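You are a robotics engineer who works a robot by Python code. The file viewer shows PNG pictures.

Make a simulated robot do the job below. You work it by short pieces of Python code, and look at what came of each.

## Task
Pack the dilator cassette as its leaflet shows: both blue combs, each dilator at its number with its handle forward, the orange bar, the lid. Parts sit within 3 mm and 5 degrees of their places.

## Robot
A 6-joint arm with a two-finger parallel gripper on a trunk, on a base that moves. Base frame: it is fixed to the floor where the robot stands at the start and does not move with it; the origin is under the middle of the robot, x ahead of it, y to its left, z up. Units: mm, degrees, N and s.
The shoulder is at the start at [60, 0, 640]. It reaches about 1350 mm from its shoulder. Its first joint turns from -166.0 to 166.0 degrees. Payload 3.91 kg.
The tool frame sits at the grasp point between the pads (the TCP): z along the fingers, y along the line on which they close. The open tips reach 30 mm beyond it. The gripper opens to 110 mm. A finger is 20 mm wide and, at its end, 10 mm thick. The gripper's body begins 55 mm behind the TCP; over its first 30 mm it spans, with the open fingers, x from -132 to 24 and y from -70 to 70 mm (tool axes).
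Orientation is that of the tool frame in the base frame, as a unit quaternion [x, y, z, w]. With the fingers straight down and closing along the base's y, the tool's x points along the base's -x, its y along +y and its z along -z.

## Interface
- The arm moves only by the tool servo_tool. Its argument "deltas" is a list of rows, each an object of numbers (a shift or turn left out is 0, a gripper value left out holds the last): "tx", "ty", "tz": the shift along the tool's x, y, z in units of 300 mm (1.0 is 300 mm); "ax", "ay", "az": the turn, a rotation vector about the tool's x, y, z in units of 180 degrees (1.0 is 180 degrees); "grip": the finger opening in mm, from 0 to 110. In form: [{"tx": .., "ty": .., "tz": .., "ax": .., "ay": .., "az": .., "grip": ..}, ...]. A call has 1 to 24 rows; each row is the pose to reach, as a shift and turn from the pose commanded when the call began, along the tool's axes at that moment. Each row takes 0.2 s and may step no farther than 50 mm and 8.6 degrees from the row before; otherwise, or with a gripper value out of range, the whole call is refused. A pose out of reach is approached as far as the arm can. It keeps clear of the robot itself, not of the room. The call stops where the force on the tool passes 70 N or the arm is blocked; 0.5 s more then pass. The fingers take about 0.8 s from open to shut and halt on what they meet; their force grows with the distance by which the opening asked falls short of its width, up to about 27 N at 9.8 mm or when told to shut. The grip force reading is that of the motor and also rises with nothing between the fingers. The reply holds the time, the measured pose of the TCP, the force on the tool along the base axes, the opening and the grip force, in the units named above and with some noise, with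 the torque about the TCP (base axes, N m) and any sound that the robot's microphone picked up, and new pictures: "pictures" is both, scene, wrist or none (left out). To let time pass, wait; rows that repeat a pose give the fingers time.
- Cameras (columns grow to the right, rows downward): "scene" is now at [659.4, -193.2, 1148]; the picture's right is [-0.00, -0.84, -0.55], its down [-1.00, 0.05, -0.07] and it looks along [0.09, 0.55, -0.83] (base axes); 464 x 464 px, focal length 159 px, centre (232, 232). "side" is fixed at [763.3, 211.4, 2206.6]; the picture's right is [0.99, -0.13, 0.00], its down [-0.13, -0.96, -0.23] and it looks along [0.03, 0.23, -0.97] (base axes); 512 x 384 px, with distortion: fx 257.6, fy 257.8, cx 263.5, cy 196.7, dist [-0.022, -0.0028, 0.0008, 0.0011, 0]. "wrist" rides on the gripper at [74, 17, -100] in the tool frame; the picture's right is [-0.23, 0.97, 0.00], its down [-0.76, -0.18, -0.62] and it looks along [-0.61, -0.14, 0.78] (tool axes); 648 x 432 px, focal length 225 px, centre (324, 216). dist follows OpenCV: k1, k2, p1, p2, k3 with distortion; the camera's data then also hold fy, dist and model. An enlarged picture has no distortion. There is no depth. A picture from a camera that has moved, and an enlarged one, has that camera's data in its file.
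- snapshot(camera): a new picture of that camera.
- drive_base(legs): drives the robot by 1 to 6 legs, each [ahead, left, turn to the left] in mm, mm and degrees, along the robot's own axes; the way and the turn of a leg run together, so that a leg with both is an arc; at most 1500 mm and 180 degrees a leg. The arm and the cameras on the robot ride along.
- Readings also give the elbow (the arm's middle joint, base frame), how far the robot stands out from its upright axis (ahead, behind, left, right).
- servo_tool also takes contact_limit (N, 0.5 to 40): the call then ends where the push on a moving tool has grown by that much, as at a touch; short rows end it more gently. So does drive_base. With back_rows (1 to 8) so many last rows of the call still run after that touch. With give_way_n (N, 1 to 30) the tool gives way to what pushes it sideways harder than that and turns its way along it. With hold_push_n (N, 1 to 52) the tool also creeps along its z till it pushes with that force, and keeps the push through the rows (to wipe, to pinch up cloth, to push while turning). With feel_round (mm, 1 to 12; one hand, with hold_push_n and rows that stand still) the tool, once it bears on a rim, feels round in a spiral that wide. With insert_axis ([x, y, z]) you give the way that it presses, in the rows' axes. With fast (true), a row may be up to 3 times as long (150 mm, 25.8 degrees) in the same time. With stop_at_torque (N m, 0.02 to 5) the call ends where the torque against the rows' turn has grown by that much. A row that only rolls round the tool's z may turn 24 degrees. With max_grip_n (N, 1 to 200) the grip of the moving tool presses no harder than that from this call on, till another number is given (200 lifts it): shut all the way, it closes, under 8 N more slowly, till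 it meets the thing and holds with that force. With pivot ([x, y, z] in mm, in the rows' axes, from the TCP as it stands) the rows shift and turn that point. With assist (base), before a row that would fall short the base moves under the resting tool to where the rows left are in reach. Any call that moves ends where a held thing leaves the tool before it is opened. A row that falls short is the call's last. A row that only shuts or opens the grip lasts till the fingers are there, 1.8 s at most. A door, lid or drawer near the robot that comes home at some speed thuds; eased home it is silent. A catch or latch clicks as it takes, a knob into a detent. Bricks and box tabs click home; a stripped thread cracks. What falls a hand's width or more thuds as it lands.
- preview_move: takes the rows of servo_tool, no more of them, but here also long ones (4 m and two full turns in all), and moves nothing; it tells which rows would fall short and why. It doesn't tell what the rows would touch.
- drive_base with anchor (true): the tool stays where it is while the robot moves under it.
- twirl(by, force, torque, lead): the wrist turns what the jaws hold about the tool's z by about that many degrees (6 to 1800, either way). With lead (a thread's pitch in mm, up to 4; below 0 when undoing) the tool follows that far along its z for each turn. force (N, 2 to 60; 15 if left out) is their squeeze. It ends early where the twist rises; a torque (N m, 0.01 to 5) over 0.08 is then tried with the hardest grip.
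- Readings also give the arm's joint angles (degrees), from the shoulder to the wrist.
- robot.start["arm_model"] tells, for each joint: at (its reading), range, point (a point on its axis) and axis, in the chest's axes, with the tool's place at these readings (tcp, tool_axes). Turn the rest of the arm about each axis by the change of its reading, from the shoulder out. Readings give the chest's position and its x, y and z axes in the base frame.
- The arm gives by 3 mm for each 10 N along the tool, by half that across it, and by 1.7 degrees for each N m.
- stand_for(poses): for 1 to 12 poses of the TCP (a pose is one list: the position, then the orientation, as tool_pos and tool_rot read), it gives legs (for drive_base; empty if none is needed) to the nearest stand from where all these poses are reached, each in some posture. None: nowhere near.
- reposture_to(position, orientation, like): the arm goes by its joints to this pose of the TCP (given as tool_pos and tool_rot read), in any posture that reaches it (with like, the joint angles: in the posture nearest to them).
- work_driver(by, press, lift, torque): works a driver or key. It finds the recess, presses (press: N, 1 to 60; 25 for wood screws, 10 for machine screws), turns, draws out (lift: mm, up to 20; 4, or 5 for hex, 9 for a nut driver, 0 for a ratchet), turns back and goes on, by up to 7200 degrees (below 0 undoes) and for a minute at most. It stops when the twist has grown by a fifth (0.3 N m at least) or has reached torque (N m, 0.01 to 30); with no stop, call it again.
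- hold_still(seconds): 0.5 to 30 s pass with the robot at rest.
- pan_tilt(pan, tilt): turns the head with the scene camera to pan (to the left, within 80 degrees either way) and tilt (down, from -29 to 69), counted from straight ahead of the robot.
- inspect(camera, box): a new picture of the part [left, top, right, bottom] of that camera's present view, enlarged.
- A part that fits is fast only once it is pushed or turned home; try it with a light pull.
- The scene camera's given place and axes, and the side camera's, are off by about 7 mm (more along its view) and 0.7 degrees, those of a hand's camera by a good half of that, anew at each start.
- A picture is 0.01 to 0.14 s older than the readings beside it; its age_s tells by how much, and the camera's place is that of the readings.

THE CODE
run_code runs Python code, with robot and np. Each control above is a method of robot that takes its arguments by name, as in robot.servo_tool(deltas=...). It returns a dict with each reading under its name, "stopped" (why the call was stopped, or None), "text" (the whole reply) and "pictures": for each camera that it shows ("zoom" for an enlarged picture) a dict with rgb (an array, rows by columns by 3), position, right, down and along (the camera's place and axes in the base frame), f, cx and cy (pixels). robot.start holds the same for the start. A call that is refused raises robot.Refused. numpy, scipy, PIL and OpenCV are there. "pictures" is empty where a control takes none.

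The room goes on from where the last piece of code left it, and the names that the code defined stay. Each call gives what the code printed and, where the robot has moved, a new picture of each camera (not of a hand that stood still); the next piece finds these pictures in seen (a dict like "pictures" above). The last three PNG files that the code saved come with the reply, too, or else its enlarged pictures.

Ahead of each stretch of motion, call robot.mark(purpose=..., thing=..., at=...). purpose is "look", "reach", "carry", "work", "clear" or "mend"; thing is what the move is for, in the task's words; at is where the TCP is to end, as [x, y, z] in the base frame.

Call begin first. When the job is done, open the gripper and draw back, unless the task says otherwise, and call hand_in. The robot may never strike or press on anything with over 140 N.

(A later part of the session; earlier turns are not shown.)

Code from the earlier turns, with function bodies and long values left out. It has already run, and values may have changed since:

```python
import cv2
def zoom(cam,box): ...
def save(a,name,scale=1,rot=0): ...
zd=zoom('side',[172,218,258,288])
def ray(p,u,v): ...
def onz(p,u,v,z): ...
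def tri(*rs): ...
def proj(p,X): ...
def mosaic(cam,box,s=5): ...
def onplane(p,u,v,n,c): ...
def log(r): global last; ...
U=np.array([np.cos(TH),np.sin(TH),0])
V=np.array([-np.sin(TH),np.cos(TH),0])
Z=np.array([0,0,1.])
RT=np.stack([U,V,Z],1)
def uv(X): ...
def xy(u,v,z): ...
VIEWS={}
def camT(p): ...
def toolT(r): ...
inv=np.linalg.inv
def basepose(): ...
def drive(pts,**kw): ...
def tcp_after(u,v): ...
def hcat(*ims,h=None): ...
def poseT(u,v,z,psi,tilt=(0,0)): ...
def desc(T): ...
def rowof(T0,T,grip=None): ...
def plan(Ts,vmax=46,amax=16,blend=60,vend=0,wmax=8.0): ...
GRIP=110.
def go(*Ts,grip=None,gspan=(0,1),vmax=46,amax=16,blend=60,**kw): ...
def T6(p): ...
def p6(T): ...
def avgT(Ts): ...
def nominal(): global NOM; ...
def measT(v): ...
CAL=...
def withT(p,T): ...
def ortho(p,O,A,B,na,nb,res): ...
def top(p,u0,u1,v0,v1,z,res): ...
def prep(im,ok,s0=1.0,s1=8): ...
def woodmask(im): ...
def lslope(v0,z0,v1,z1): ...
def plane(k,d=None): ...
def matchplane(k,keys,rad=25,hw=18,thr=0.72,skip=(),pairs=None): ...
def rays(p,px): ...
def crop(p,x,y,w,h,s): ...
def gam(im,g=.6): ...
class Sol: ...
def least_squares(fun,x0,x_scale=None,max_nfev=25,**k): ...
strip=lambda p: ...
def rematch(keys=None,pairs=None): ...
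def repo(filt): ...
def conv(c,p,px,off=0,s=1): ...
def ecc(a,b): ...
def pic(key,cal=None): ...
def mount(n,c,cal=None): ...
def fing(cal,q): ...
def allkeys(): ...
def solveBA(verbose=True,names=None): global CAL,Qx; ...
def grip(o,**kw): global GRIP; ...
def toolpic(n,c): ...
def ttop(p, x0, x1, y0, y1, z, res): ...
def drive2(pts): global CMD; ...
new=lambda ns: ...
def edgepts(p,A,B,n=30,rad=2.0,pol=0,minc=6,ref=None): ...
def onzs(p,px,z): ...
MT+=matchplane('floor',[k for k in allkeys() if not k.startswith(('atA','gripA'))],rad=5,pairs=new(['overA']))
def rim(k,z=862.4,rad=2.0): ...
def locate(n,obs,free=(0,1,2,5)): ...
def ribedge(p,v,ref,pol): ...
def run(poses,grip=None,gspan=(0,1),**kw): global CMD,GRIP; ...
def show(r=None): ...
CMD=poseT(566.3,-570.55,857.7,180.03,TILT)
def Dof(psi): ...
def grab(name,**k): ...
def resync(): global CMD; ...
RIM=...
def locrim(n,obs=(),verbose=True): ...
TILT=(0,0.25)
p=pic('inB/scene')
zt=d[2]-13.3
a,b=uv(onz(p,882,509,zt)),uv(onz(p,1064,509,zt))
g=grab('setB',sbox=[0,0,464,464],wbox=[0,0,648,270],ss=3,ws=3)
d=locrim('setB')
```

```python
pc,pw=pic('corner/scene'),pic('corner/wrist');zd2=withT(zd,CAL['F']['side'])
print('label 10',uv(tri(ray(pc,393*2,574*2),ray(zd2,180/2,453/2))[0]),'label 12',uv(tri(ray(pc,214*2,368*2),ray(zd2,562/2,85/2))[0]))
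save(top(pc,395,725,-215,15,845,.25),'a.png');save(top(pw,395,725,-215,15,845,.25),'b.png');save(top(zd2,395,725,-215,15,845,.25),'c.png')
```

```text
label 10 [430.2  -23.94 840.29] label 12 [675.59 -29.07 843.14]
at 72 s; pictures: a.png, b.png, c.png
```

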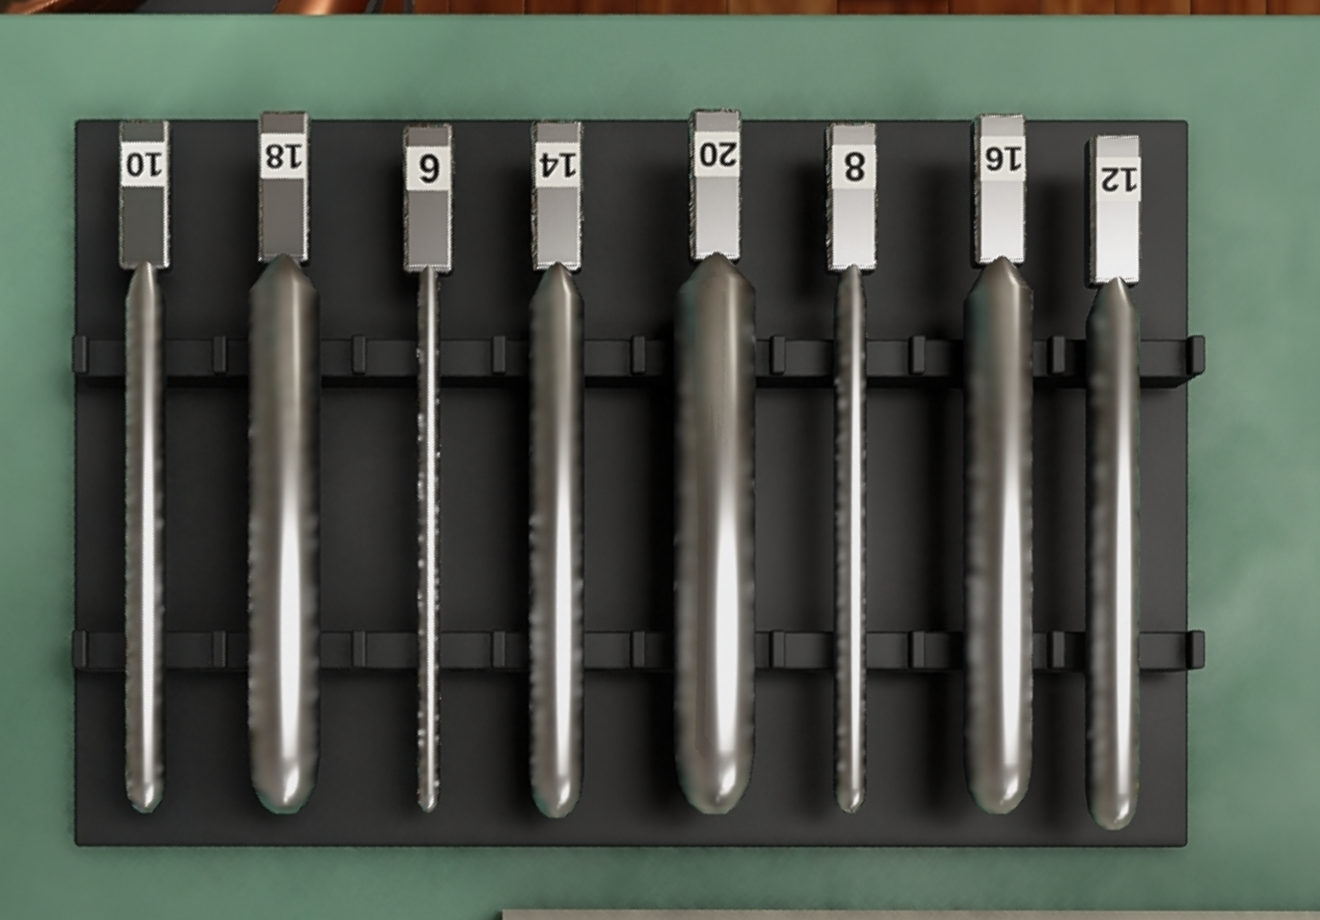

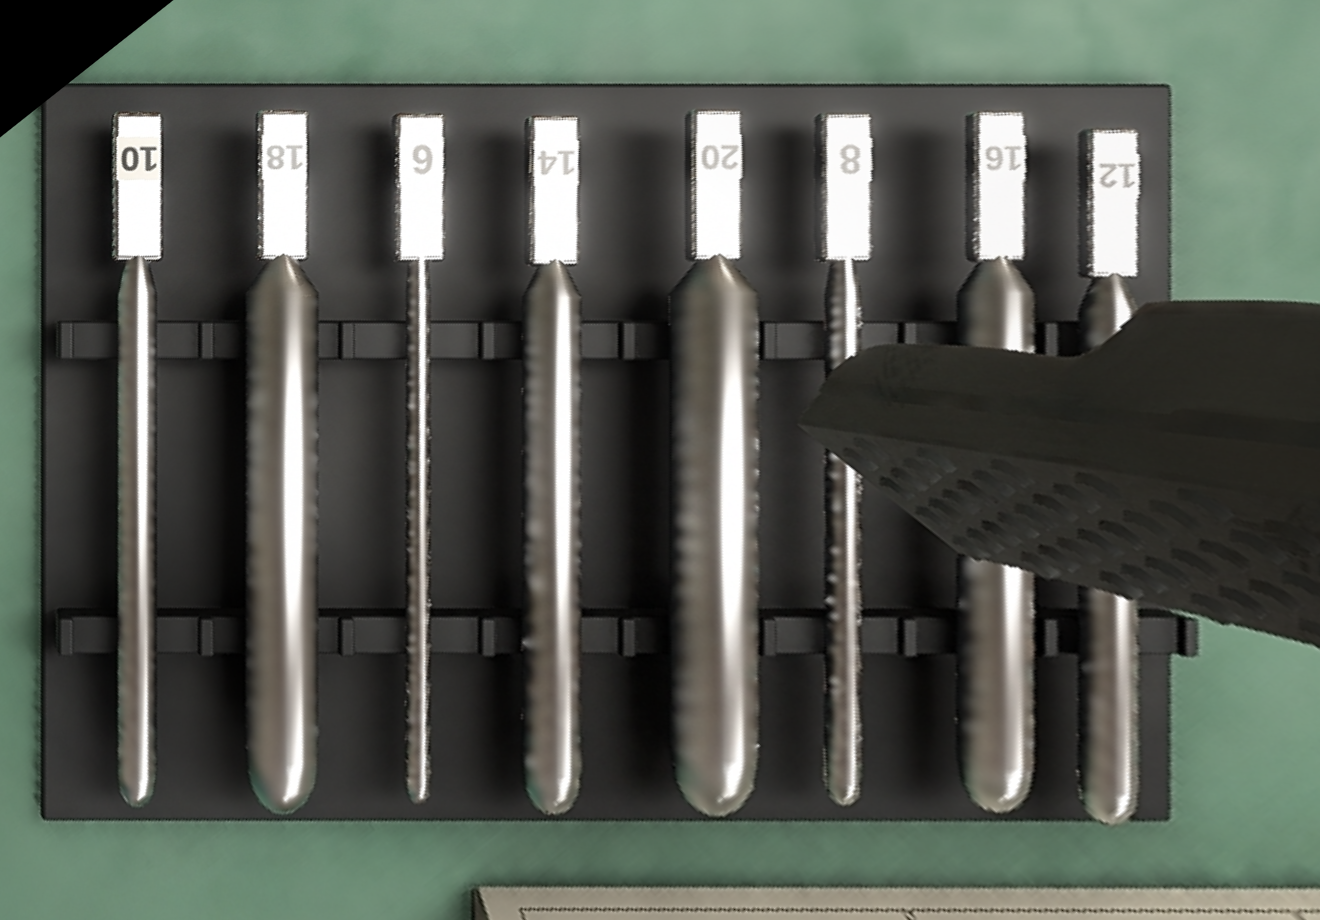

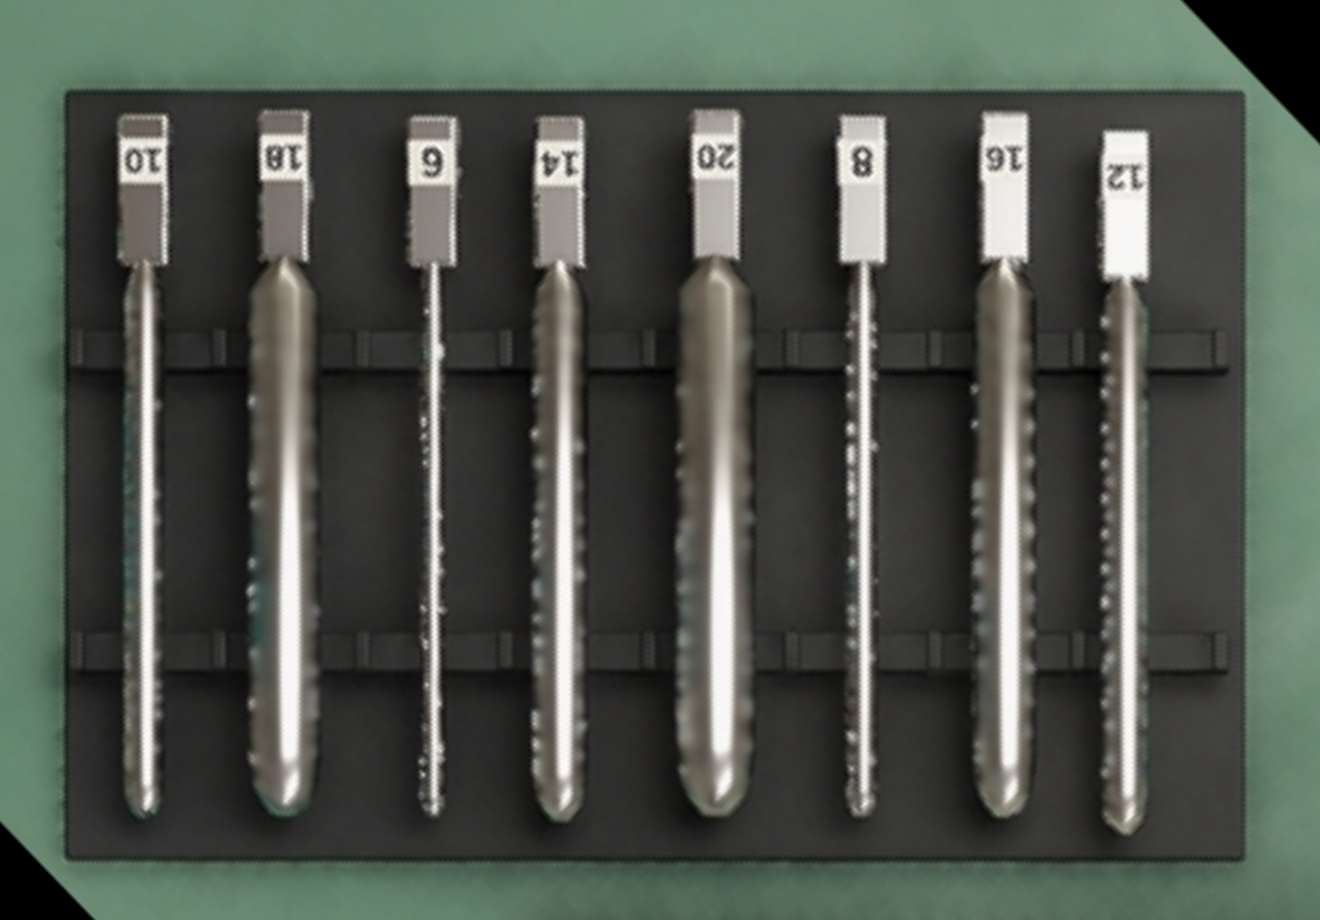

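```python
# leaflet as a point cloud
O_,A_,B_,N_=plane('leaf1');print('leaf',uv(O_),uv(B_))
pE=pic('E1/scene');print('plate corner',uv(onz(pic('start/scene'),192*2,379*2,823)),'gusset foot',uv(onz(pE,229*2,62*2,823)))
LP=[]
for u in np.r_[np.arange(517,700,6),np.arange(700,940,15)]:
    for z in np.arange(820,1090,6): LP.append([u,-207-(z-812)*(161/275),z])
    for v in np.arange(-420,-210,12): LP.append([u,v,824])
for ug in(612,843):
    for z in np.arange(824,1040,6):
        v0=-207-(z-812)*(161/275);v1=-405+(z-824)/216*65
        for v in np.arange(v1,v0,8): LP.append([ug,v,z])
LP=np.array(LP)@RT.T
BOX={'fingers':([-12,-35,-55],[12,35,30]),'body':([-26,-72,-140],[26,72,-55]),'wcam':([20,-10,-150],[105,48,-80]),'head':([-125,-50,-155],[-68,50,-28])}
DIL=([-100,-10,14],[105,10,36])
def armpts(T):
    S_=np.array(last['chest position']);W=T[:3,3]-205*T[:3,2];d=W-S_;L=np.linalg.norm(d);h=np.r_[d[:2]/np.linalg.norm(d[:2]),0]
    e=np.arctan2(d[2],d@h)+np.arccos(np.clip((595**2+L*L-549**2)/(2*595*L),-1,1))
    return S_,S_+595*(np.cos(e)*h+np.sin(e)*Z),W
def clear(ps,held=None):
    out={}
    B=dict(BOX)
    if held is not None: B['held']=held
    for T in ps:
        q=(LP-T[:3,3])@T[:3,:3]
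        for k,(lo,hi) in B.items():
            out[k]=min(out.get(k,1e9),np.linalg.norm(np.maximum(np.maximum(lo-q,q-hi),0),axis=1).min())
        S_,E_,W=armpts(T);d=W-E_;t=np.clip((LP-E_)@d/(d@d),0,1)
        out['fore']=min(out.get('fore',1e9),np.linalg.norm(LP-E_-t[:,None]*d,axis=1).min()-55)
        out['wrist']=min(out.get('wrist',1e9),np.linalg.norm(LP-W,axis=1).min()-68)
    return {k:int(v) for k,v in out.items()}
RACK={10:(431.0,-100.8),18:(466.0,-100.5),6:(502.6,-100.6),14:(534.5,-102.0),20:(573.9,-100.5),8:(610.0,-100.6),16:(645.7,-100.7),12:(675.8,-104.8)}
COM={20:73,18:74,16:75,14:76.5,12:78.5,10:82,8:87,6:97}
RAIL=833.5
u,vc=RACK[16];vg=vc-88+COM[16]
ps=plan([CMD,poseT(566,-495.25,925,180),poseT(400,-490,925,125),poseT(415,-125,925,90),poseT(u,vg,925,90),poseT(u,vg,892,90)],blend=[30,110,130,30])
print(len(ps),clear(ps),clear([poseT(u,vg,865,90)]));print(np.array([desc(T)[:4] for T in ps]).round().T)
p=pic('overB/scene');save(hcat(top(p,655,682,-585,-520,850.5,.07),top(pic('overA/scene'),655,682,-545,-480,850.5,.07),top(pic('M0s'),420,447,-585,-520,850.5,.07)),'a.png')
```

```text
leaf [ 522.01 -207.02  811.96] [-0.   -0.5   0.87]
plate corner [ 521.91 -403.2   823.  ] gusset foot [ 603.94 -397.29  823.  ]
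23 {'fingers': 42, 'body': 32, 'wcam': 74, 'head': 23, 'fore': 54, 'wrist': 54} {'fingers': 87, 'body': 112, 'wcam': 164, 'head': 13, 'fore': 131, 'wrist': 142}
[[ 566.  566.  553.  529.  506.  483.  460.  440.  422.  408.  404.  406.  408.  410.  416.  433.  464.  505.  549.  594.  634.  646.  646.]
 [-495. -495. -495. -494. -493. -493. -489. -480. -463. -432. -387. -343. -299. -254. -210. -169. -138. -123. -118. -116. -114. -114. -114.]
 [ 867.  891.  922.  925.  925.  925.  925.  925.  925.  925.  925.  925.  925.  925.  925.  925.  925.  925.  925.  925.  922.  901.  892.]
 [ 180.  180.  176.  168.  160.  152.  145.  137.  129.  121.  115.  111.  107.  102.   98.   94.   92.   90.   90.   90.   90.   90.   90.]]
at 72 s; pictures: a.png
```

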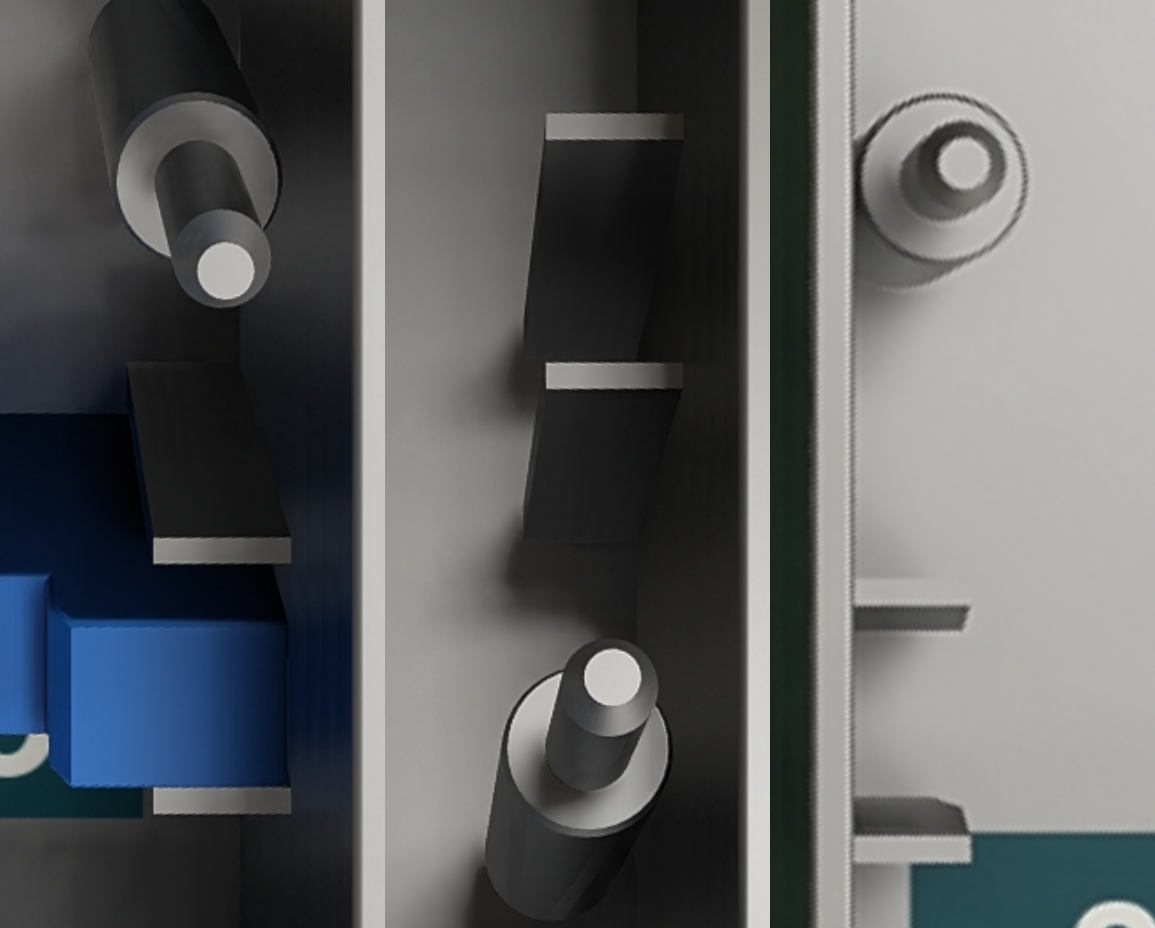

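```python
BOX['head']=([-110,-50,-70],[-68,50,-26]);BOX['head2']=([-122,-50,-150],[-68,50,-65])
robot.mark(purpose='clear',thing='blue comb',at=list(xy(566,-495,925)))
grip(22.5);show()
robot.mark(purpose='reach',thing='dilator 16',at=list(xy(u,vg,864)))
ps=plan([CMD,poseT(566,-495.25,925,180),poseT(395,-490,925,125),poseT(410,-120,925,90),poseT(u,vg,925,90),poseT(u,vg,886,90)],blend=[35,110,130,30])
print(len(ps),clear(ps))
run(ps);show()
g=grab('h16',sbox=[0,0,464,464],wbox=[0,0,648,270],ss=4,ws=4)
print(desc(CAL['T']['h16']))
save(np.concatenate([top(pic(k),520,720,-215,15,841.5,.25) for k in('h16/scene','h16/wrist')],1),'a.png')
zz=withT(zoom('side',[228,280,314,350]),CAL['F']['side']);save(top(zz,410,690,-630,-420,848.4,.25),'b.png');ZZcombs=zz
```

```text
t 73.8 meas [ 564.72 -492.65  860.7   179.94    0.11   -0.04] cmd [ 566.   -495.25  857.3   180.     -0.25    0.  ] F [ 0.2  -1.19 -0.7 ] M [-0.01 -0.02 -0.03] open 22.5 0.0 J [-21.9, -3.5, 0.0, 116.0, -0.1, 67.2, -16.9] ['mean force: [-0.05, 0.02, 0.22]']
23 {'fingers': 42, 'body': 38, 'wcam': 75, 'head': 34, 'head2': 37, 'fore': 54, 'wrist': 58}
t 78.9 meas [ 645.85 -111.49  887.5    90.22   -0.16   -0.2 ] cmd [ 645.7 -113.7  886.    90.     0.    -0. ] F [-0.53  0.94  0.2 ] M [-0.01 -0.    0.  ] open 22.5 0.0 J [-59.8, 5.1, 0.0, 103.6, -0.1, 71.3, 110.7] 
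[ 645.4  -111.85  887.72   90.13   -0.07   -0.09]
at 79 s; pictures: scene, wrist, side, a.png, b.png
```

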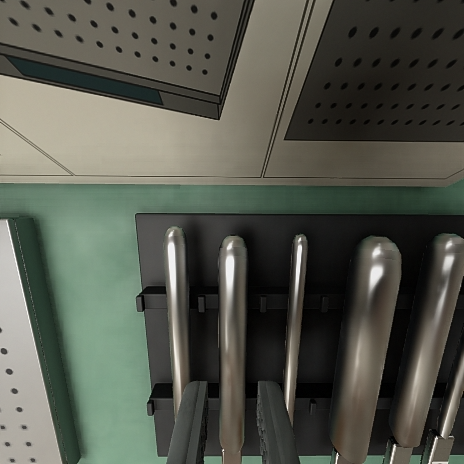

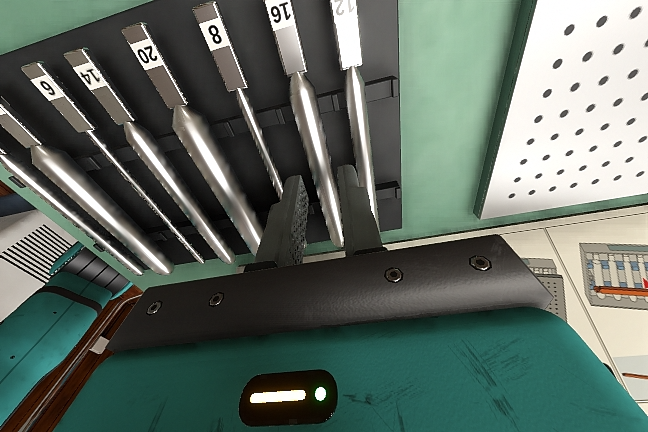

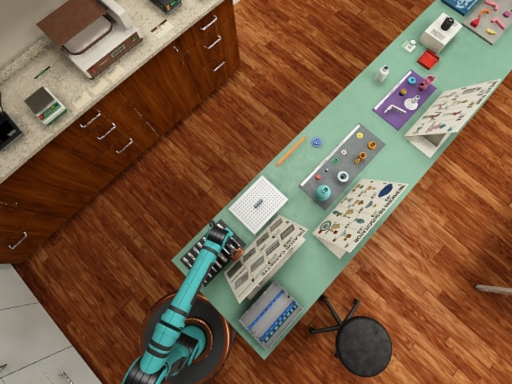

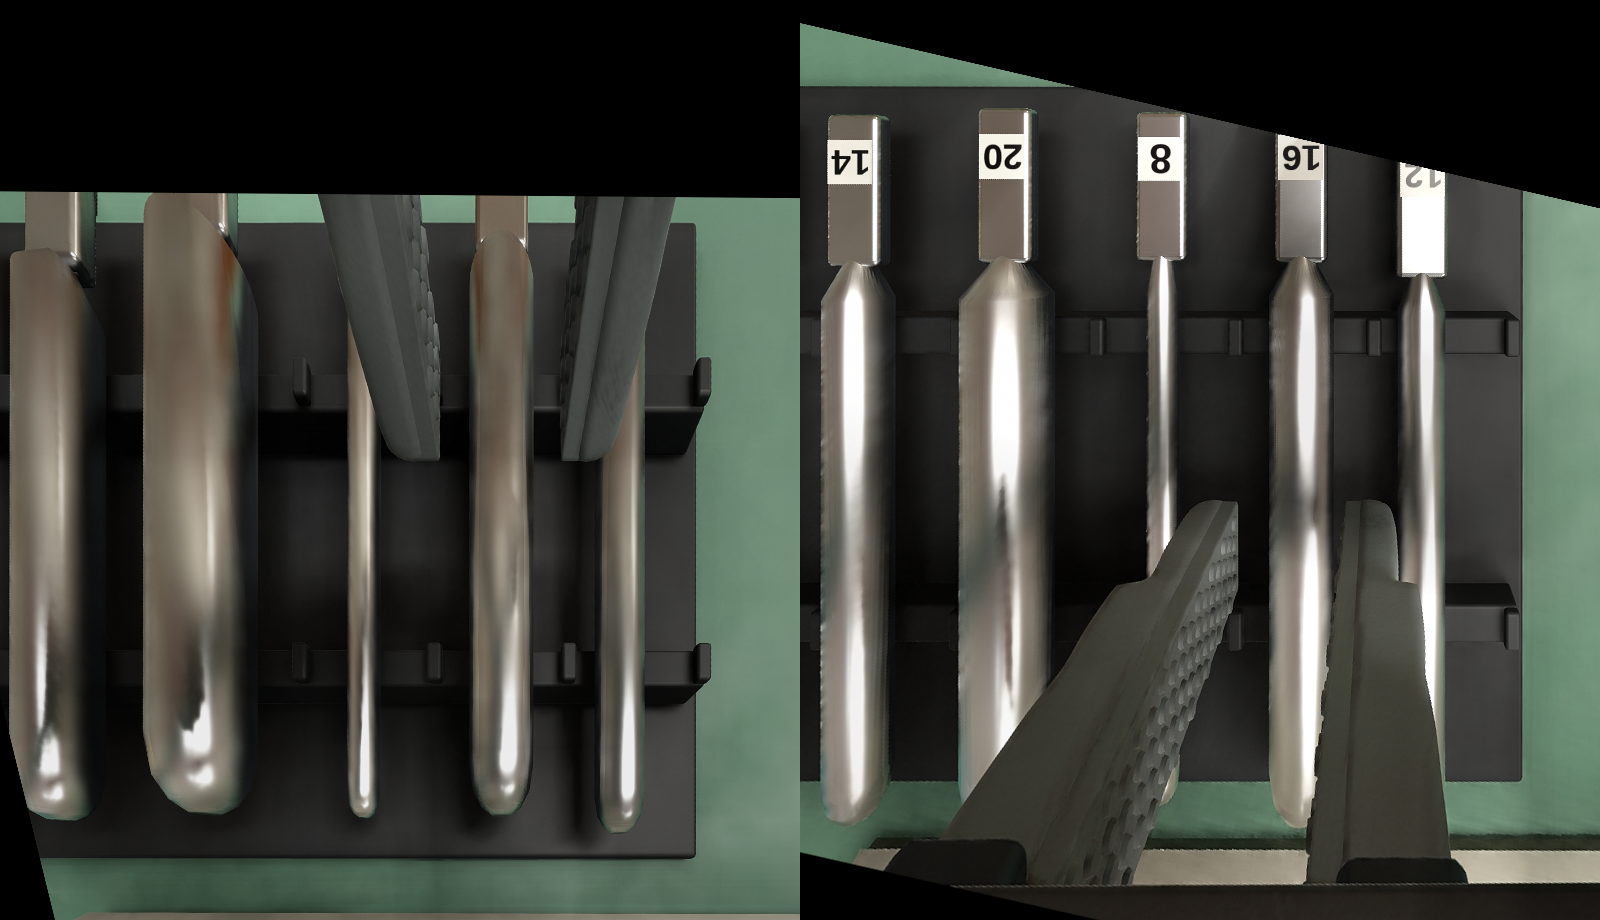

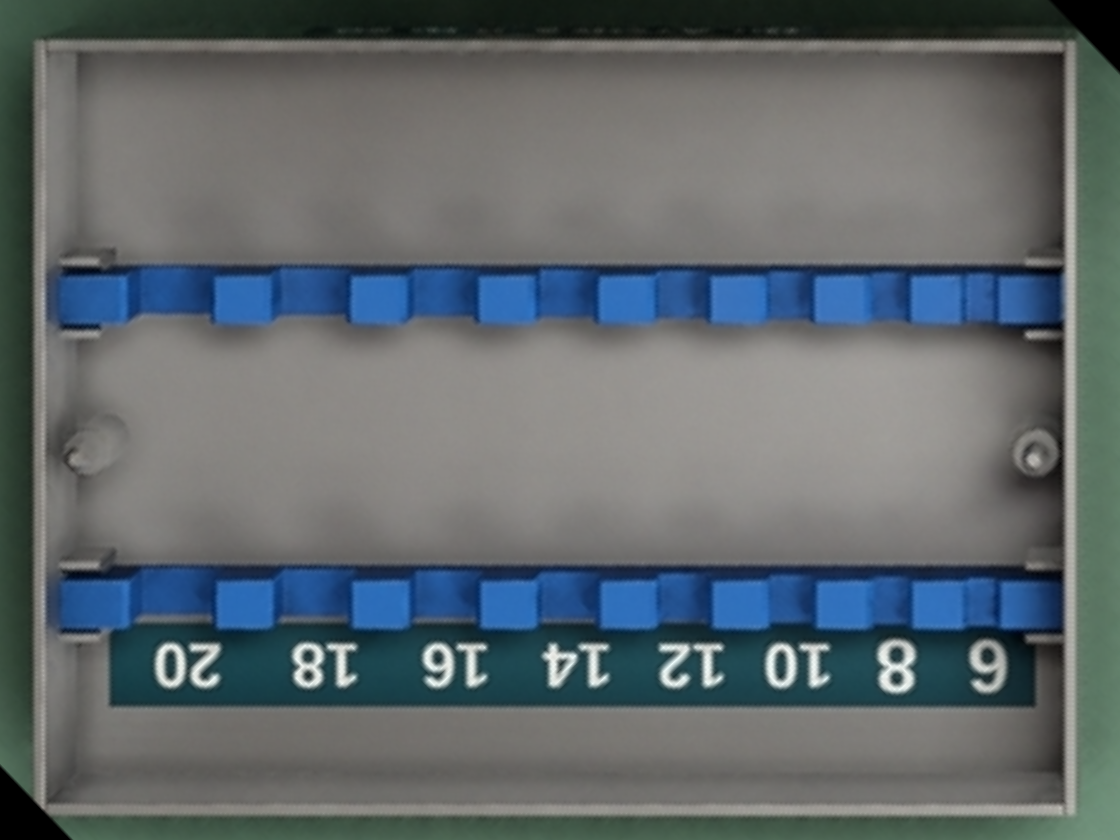

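```python
MT+=matchplane('lid',['side','corner/scene','aisle1/scene','h16/scene','h16/wrist'],rad=10,hw=20,thr=.8,pairs=new(['h16']))+matchplane('leaf1',['side','corner/scene','corner/wrist','h16/scene'],rad=8,hw=20,thr=.8,pairs=new(['h16']))
print([(m['k'],m['a'],m['b'],len(m['pa']),m['sh']) for m in MT if 'h16' in m['b']])
z1=zoom('scene',[150,215,320,300]);z2=zoom('scene',[330,400,464,464]);z3=zoom('wrist',[0,20,200,160]);z4=zoom('wrist',[110,220,250,290])
save(gam(z3['rgb'],.8),'a.png',1.5);save(gam(z4['rgb'],.8),'b.png',1.5);save(gam(z2['rgb'],.8),'c.png',2)
```

```text
[('lid', 'side', 'h16/wrist', 27, array([-0.62, -0.15])), ('lid', 'corner/scene', 'h16/wrist', 27, array([-0.68, -0.13])), ('lid', 'aisle1/scene', 'h16/wrist', 28, array([-0.7 , -0.12])), ('leaf1', 'corner/scene', 'h16/scene', 8, array([-0.51,  0.2 ])), ('leaf1', 'corner/wrist', 'h16/scene', 9, array([-0.47,  0.15]))]
at 79 s; pictures: a.png, b.png, c.png
```

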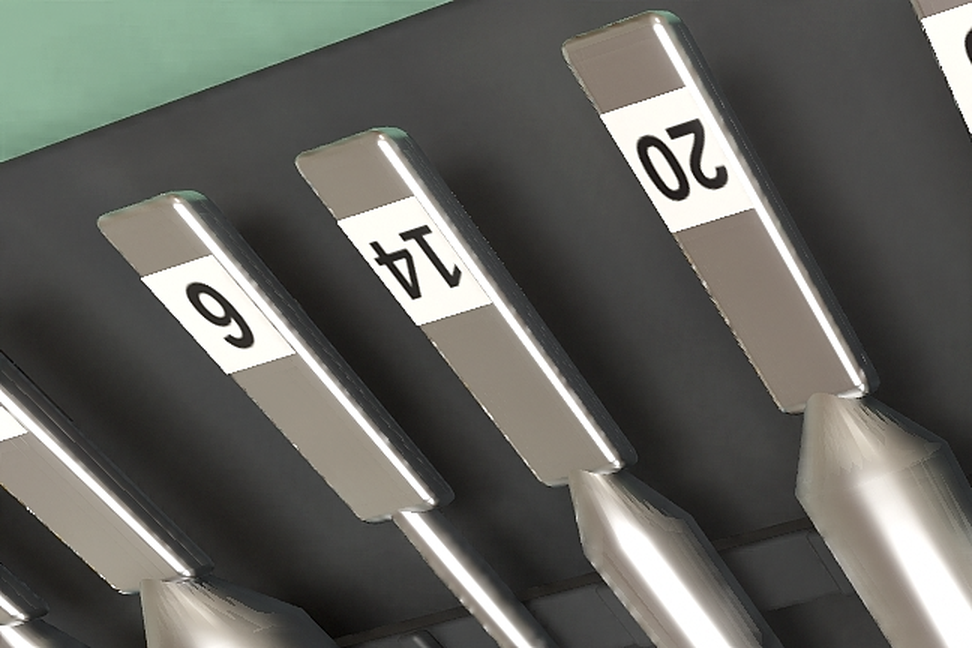

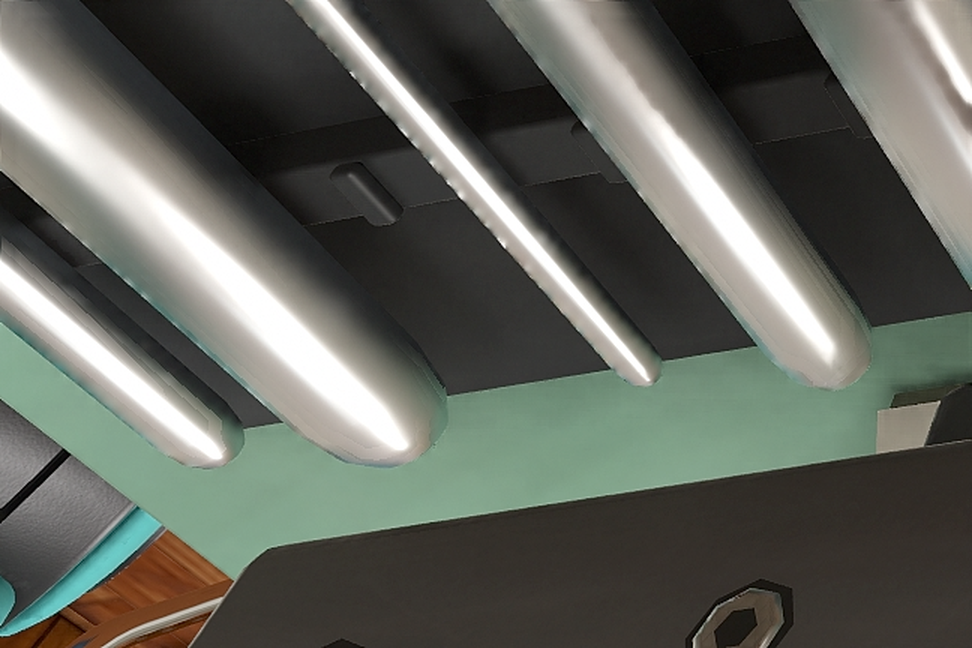

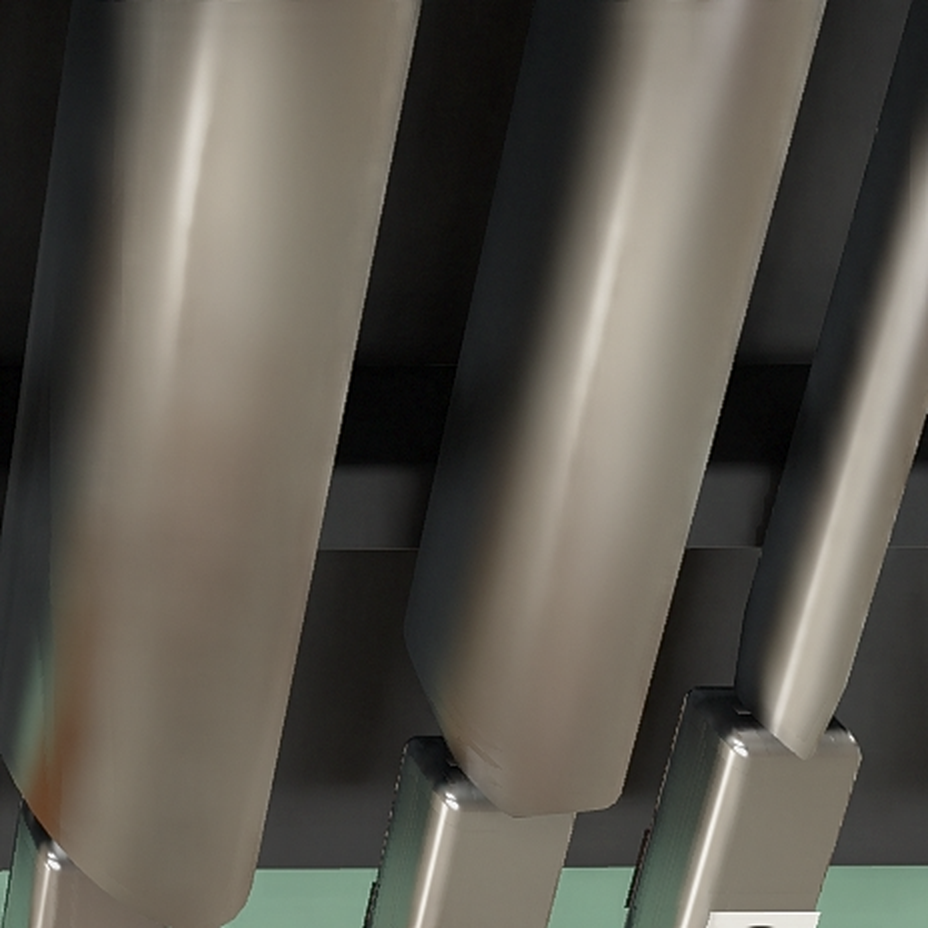

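```python
T=CAL['T']['h16']=measT(VIEWS['h16']);T[:3,3]+=xy(.6,0,0)
def gray(im): return cv2.cvtColor(im,cv2.COLOR_RGB2GRAY).astype(np.float32)
def shift(a,b,m):
    c=cv2.matchTemplate(b,a[m:-m,m:-m],cv2.TM_CCOEFF_NORMED);_,mx,_,(x,y)=cv2.minMaxLoc(c);return np.array([x-m,y-m]),mx
pc=pic('corner/scene');ph=pic('h16/wrist')
for d,(u_,vc) in RACK.items():
    z=RAIL+d/2+2.6;vl=vc+76.3;res=.1
    I=[gray(top(p,u_-9,u_+9,vl-9,vl+9,z,res)) for p in(pc,zd2,ph)]
    X0=xy(u_,vl,z);rs=[(pc['position'],(X0-pc['position'])/np.linalg.norm(X0-pc['position']))];o=[]
    for p,im in zip((zd2,ph),I[1:]):
        s,mx=shift(I[0],im,42);X=X0+xy(s[0]*res,-s[1]*res,0);rr=(p['position'],(X-p['position'])/np.linalg.norm(X-p['position']))
        Xt,e=tri(rs[0],rr);o+=[round(mx,2),round(uv(Xt)[2]-d/2,2),round(e[0]*2,2)]
    print(d,np.array(o))
def tview(n,z,x0=-100,x1=115,hw=14,res=.15): return np.concatenate([gam(ttop(toolpic(n,c),x0,x1,-hw,hw,z,res),.75) for c in('scene','wrist') if c in VIEWS[n]],0)
zt=desc(CAL['T']['h16'])[2]-841.5
save(tview('h16',zt),'a.png')
```

```text
10 [  0.92 837.07   0.04   0.   836.76   4.52]
18 [  0.88 837.01   0.03   0.19 840.34   2.08]
6 [  0.93 837.29   0.06   0.97 836.48   0.35]
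14 [  0.89 836.71   0.17   0.96 836.37   0.29]
20 [  0.89 836.69   0.14   0.96 836.39   0.29]
8 [  0.91 836.73   0.12   0.97 836.5    0.36]
16 [  0.9  836.61   0.15   0.9  836.59   0.34]
12 [  0.88 836.68   0.13   0.27 836.62   0.23]
at 79 s; pictures: a.png
```

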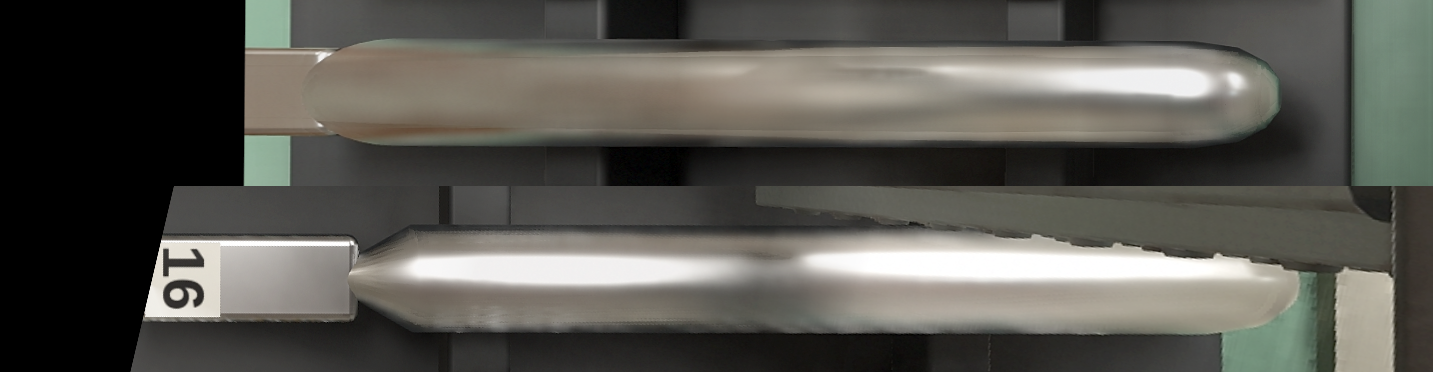

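```python
def rel(du=0,dv=0,dz=0,dpsi=0,tilt=None):
    d=desc(CMD);T=poseT(d[0]+du,d[1]+dv,d[2]+dz,d[3]+dpsi,TILT if tilt is None else tilt);return T
def down(dz,du=0,dv=0,dpsi=0,n=None,**kw):
    n=n or max(2,int(np.ceil(abs(dz)/7)))
    fr=[(1-np.cos(np.pi*(i+1)/n))/2*.5+(i+1)/n*.5 for i in range(n)]
    return run([rel(du,dv,dz*f,dpsi) for f in fr],**kw)
def ticks(im,x1=115,hw=14,res=.15):
    im=im.copy();h=int(2*hw/res)
    for y0 in range(0,im.shape[0],h):
        for x in range(0,im.shape[1],24): cv2.line(im,(x,y0+h//2),(x+5,y0+h//2),(255,0,0),1)
    return im
def dlook(name,d,zax,full=False):
    g=grab(name,sbox=[0,0,464,464] if full else [150,100,320,464],wbox=[0,0,648,270] if full else [220,0,400,200],ss=4,ws=3 if full else 4)
    t=desc(CAL['T'][name]);print(name,t)
    return t
def guide(n,z,d,**k):
    im=tview(n,z,**k);h=int(2*14/.15)
    for y0 in(0,h):
        for s in(-1,1):
            y=int(round(y0+14/.15+s*d/2/.15-.5))
            for x in range(0,im.shape[1],60): cv2.line(im,(x,y),(x+10,y),(255,0,0),1)
    return im
TILT=(0,0);RAIL=833.8
down(-21.4,du=0,dv=-2);show()
t=dlook('a16',16,0);save(guide('a16',t[2]-RAIL-8,16),'a.png')
```

```text
t 80.1 meas [ 644.56 -114.55  867.3    90.06   -0.16   -0.2 ] cmd [ 645.7 -115.7  864.6   90.     0.     0. ] F [-0.05 -0.22  0.1 ] M [ 0.02 -0.    0.  ] open 22.5 0.1 J [-59.6, 5.4, 0.0, 105.4, -0.1, 69.2, 110.5] 
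a16 [ 644.39 -114.45  867.18   90.1    -0.07   -0.1 ]
at 80 s; pictures: scene, wrist, side, a.png
```

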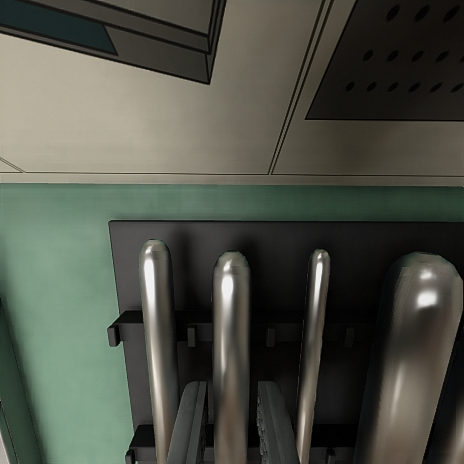

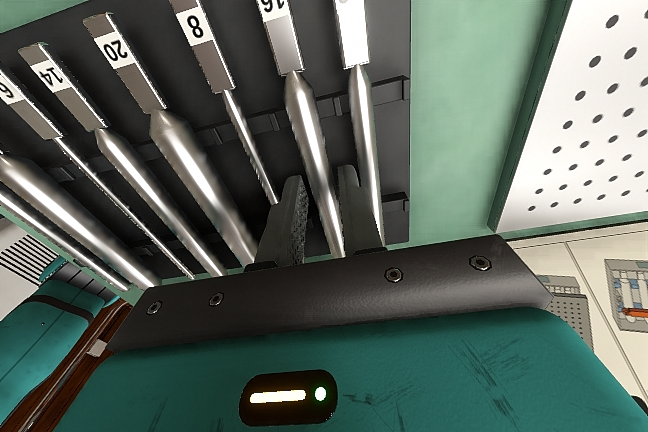

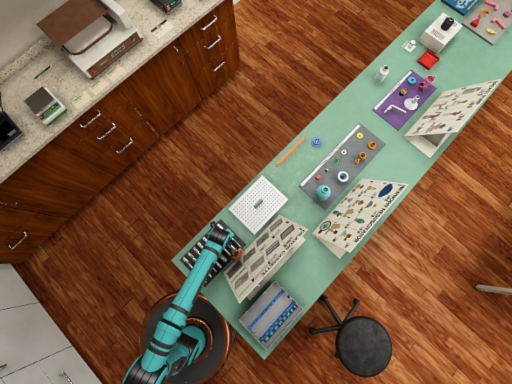

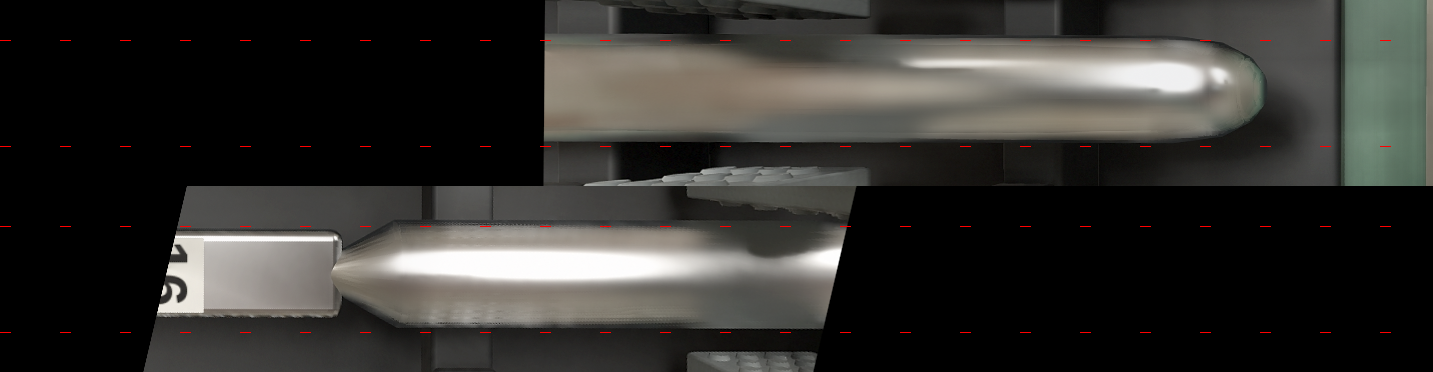

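```python
def close(du=0,dv=0,dz=0,**kw):
    global CMD,GRIP
    if abs(du)+abs(dv)+abs(dz)<.15: return grip(0,**kw)
    T=rel(du,dv,dz);r=log(robot.servo_tool(deltas=[rowof(CMD,T),rowof(CMD,T,0)],**kw));CMD=T;GRIP=0;return r
close(du=.7);show()
t=dlook('g16',16,0);save(np.concatenate([guide('g16',t[2]-RAIL-8,16)],0),'a.png')
def handle(ns,z): return np.concatenate([gam(ttop(toolpic(n,'wrist'),55,92,-9,9,z,.05),.8) for n in ns],1)
save(handle(['a16','g16'],22.6),'b.png')
```

```text
t 80.7 meas [ 646.82 -115.08  866.5    90.06   -0.21   -0.1 ] cmd [ 646.4 -115.7  864.6   90.     0.     0. ] F [-0.62 -0.14  0.  ] M [-0.03 -0.02  0.02] open 15.2 27.6 J [-59.5, 5.5, 0.0, 105.3, -0.1, 69.3, 110.4] 
g16 [ 646.08 -115.21  867.25   90.1    -0.09   -0.09]
at 81 s; pictures: scene, wrist, side, a.png, b.png
```

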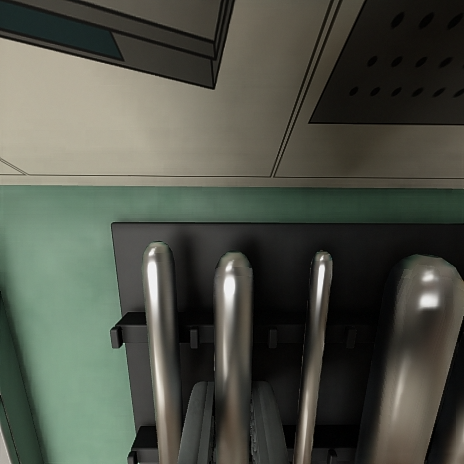

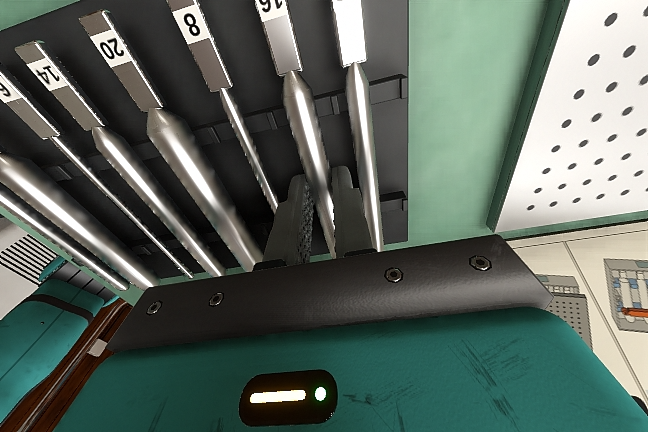

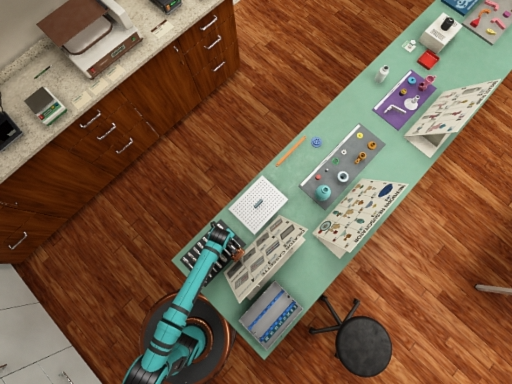

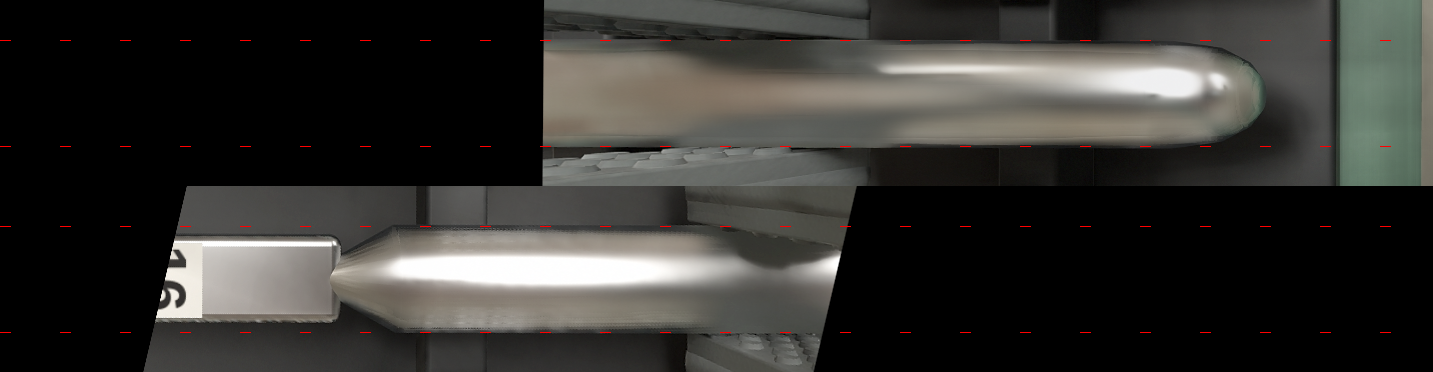

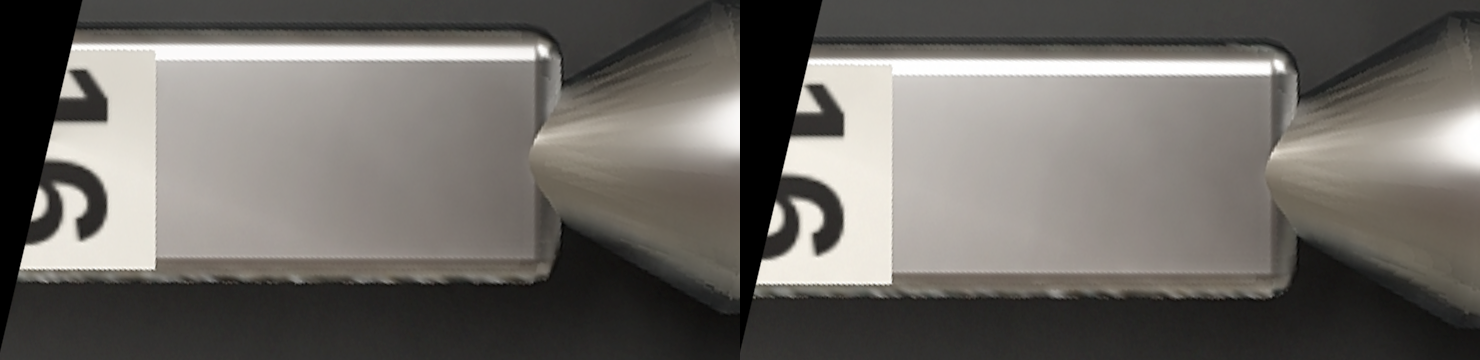

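```python
NOTCH={d:675.45-o for d,o in zip((6,8,10,12,14,16,18,20),(20,43,68,95,124,155,188,223))}
PSI=90.3
def route(u1,v1,z1,psi=PSI,zc=922,uc=412,tilt=None):
    d=desc(CMD);u0,v0=d[:2];tl=TILT if tilt is None else tilt
    W=[poseT(u0,v0,zc,d[3],TILT)];bl=[30]
    if u0>uc+70: W.append(poseT(uc,v0+np.sign(v1-v0)*10,zc,psi));bl.append(130)
    else: W.append(poseT(min(uc+8,u0),v0+np.sign(v1-v0)*110,zc,psi));bl.append(80)
    if u1>uc+70: W.append(poseT(uc,v1-np.sign(v1-v0)*10,zc,psi));bl.append(130)
    else: W.append(poseT(min(uc+8,u1),v1-np.sign(v1-v0)*110,zc,psi));bl.append(80)
    W+=[poseT(u1,v1,zc,psi,tl),poseT(u1,v1,z1,psi,tl)];bl.append(25)
    return plan([CMD]+W,blend=bl,amax=13)
ps=route(NOTCH[16],-538.3,881)
print(len(ps),clear(ps,DIL));print(np.array([desc(T)[:3] for T in ps]).round().T)
if min(clear(ps,DIL).values())>20 and len(ps)<=24:
    robot.mark(purpose='carry',thing='dilator 16',at=list(xy(NOTCH[16],-537.6,867)))
    run(ps);show()
    dlook('o16',16,0,True);t=locrim('o16')
    save(np.concatenate([guide('o16',25.4,16),gam(ttop(toolpic('o16','scene'),-100,115,-25,25,t[2]-848.4,.15)),gam(ttop(toolpic('o16','wrist'),-100,115,-25,25,t[2]-848.4,.15))],0),'a.png')
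```

```text
20 {'fingers': 69, 'body': 32, 'wcam': 51, 'head': 27, 'head2': 36, 'held': 5, 'fore': 58, 'wrist': 45}
[[ 646.  646.  631.  586.  541.  497.  456.  427.  415.  412.  412.  412.  412.  414.  423.  447.  491.  519.  520.  520.]
 [-116. -116. -116. -118. -120. -125. -144. -178. -221. -266. -311. -356. -401. -446. -490. -527. -536. -538. -538. -538.]
 [ 872.  893.  920.  922.  922.  922.  922.  922.  922.  922.  922.  922.  922.  922.  922.  922.  922.  909.  889.  881.]]
at 81 s; pictures: none, as the robot has not moved
```

```python
def dil(tipx): return ([tipx,-10,14],[tipx+176,10,36])
print(clear(ps,dil(-75)))
def notchview(n,t,d,zax):
    A=[guide(n,zax,d)]
    for c in('scene','wrist'):
        im=gam(ttop(toolpic(n,c),-100,115,-30,30,t[2]-848.4,.15));A.append(im)
    return np.concatenate(A,0)
if min(clear(ps,dil(-75)).values())>20:
    robot.mark(purpose='carry',thing='dilator 16',at=list(xy(NOTCH[16],-537.6,867)))
    run(ps);show()
    dlook('o16',16,0,True);t=locrim('o16')
    save(notchview('o16',t,16,25.4),'a.png')
```

```text
{'fingers': 69, 'body': 32, 'wcam': 51, 'head': 27, 'head2': 36, 'held': 26, 'fore': 58, 'wrist': 45}
t 85.3 meas [ 521.17 -537.6   882.9    90.22    0.05    0.15] cmd [ 520.45 -538.3   881.     90.3     0.      0.  ] F [ 0.09  0.44 -0.4 ] M [ 0.02 -0.03 -0.03] open 15.2 27.0 J [-15.6, -6.6, 0.0, 116.6, 0.1, 69.8, 66.5] 
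o16 [ 520.87 -538.22  883.49   90.21    0.09    0.17]
s2 0.02; s6 -0.05; s7 0.04; w0 0.01; w1 -0.00; w2 -0.04; 
located [ 521.13 -538.12  883.17   90.18    0.14    0.14] +- [0.05 0.13 0.03]
at 85 s; pictures: scene, wrist, side, a.png
```

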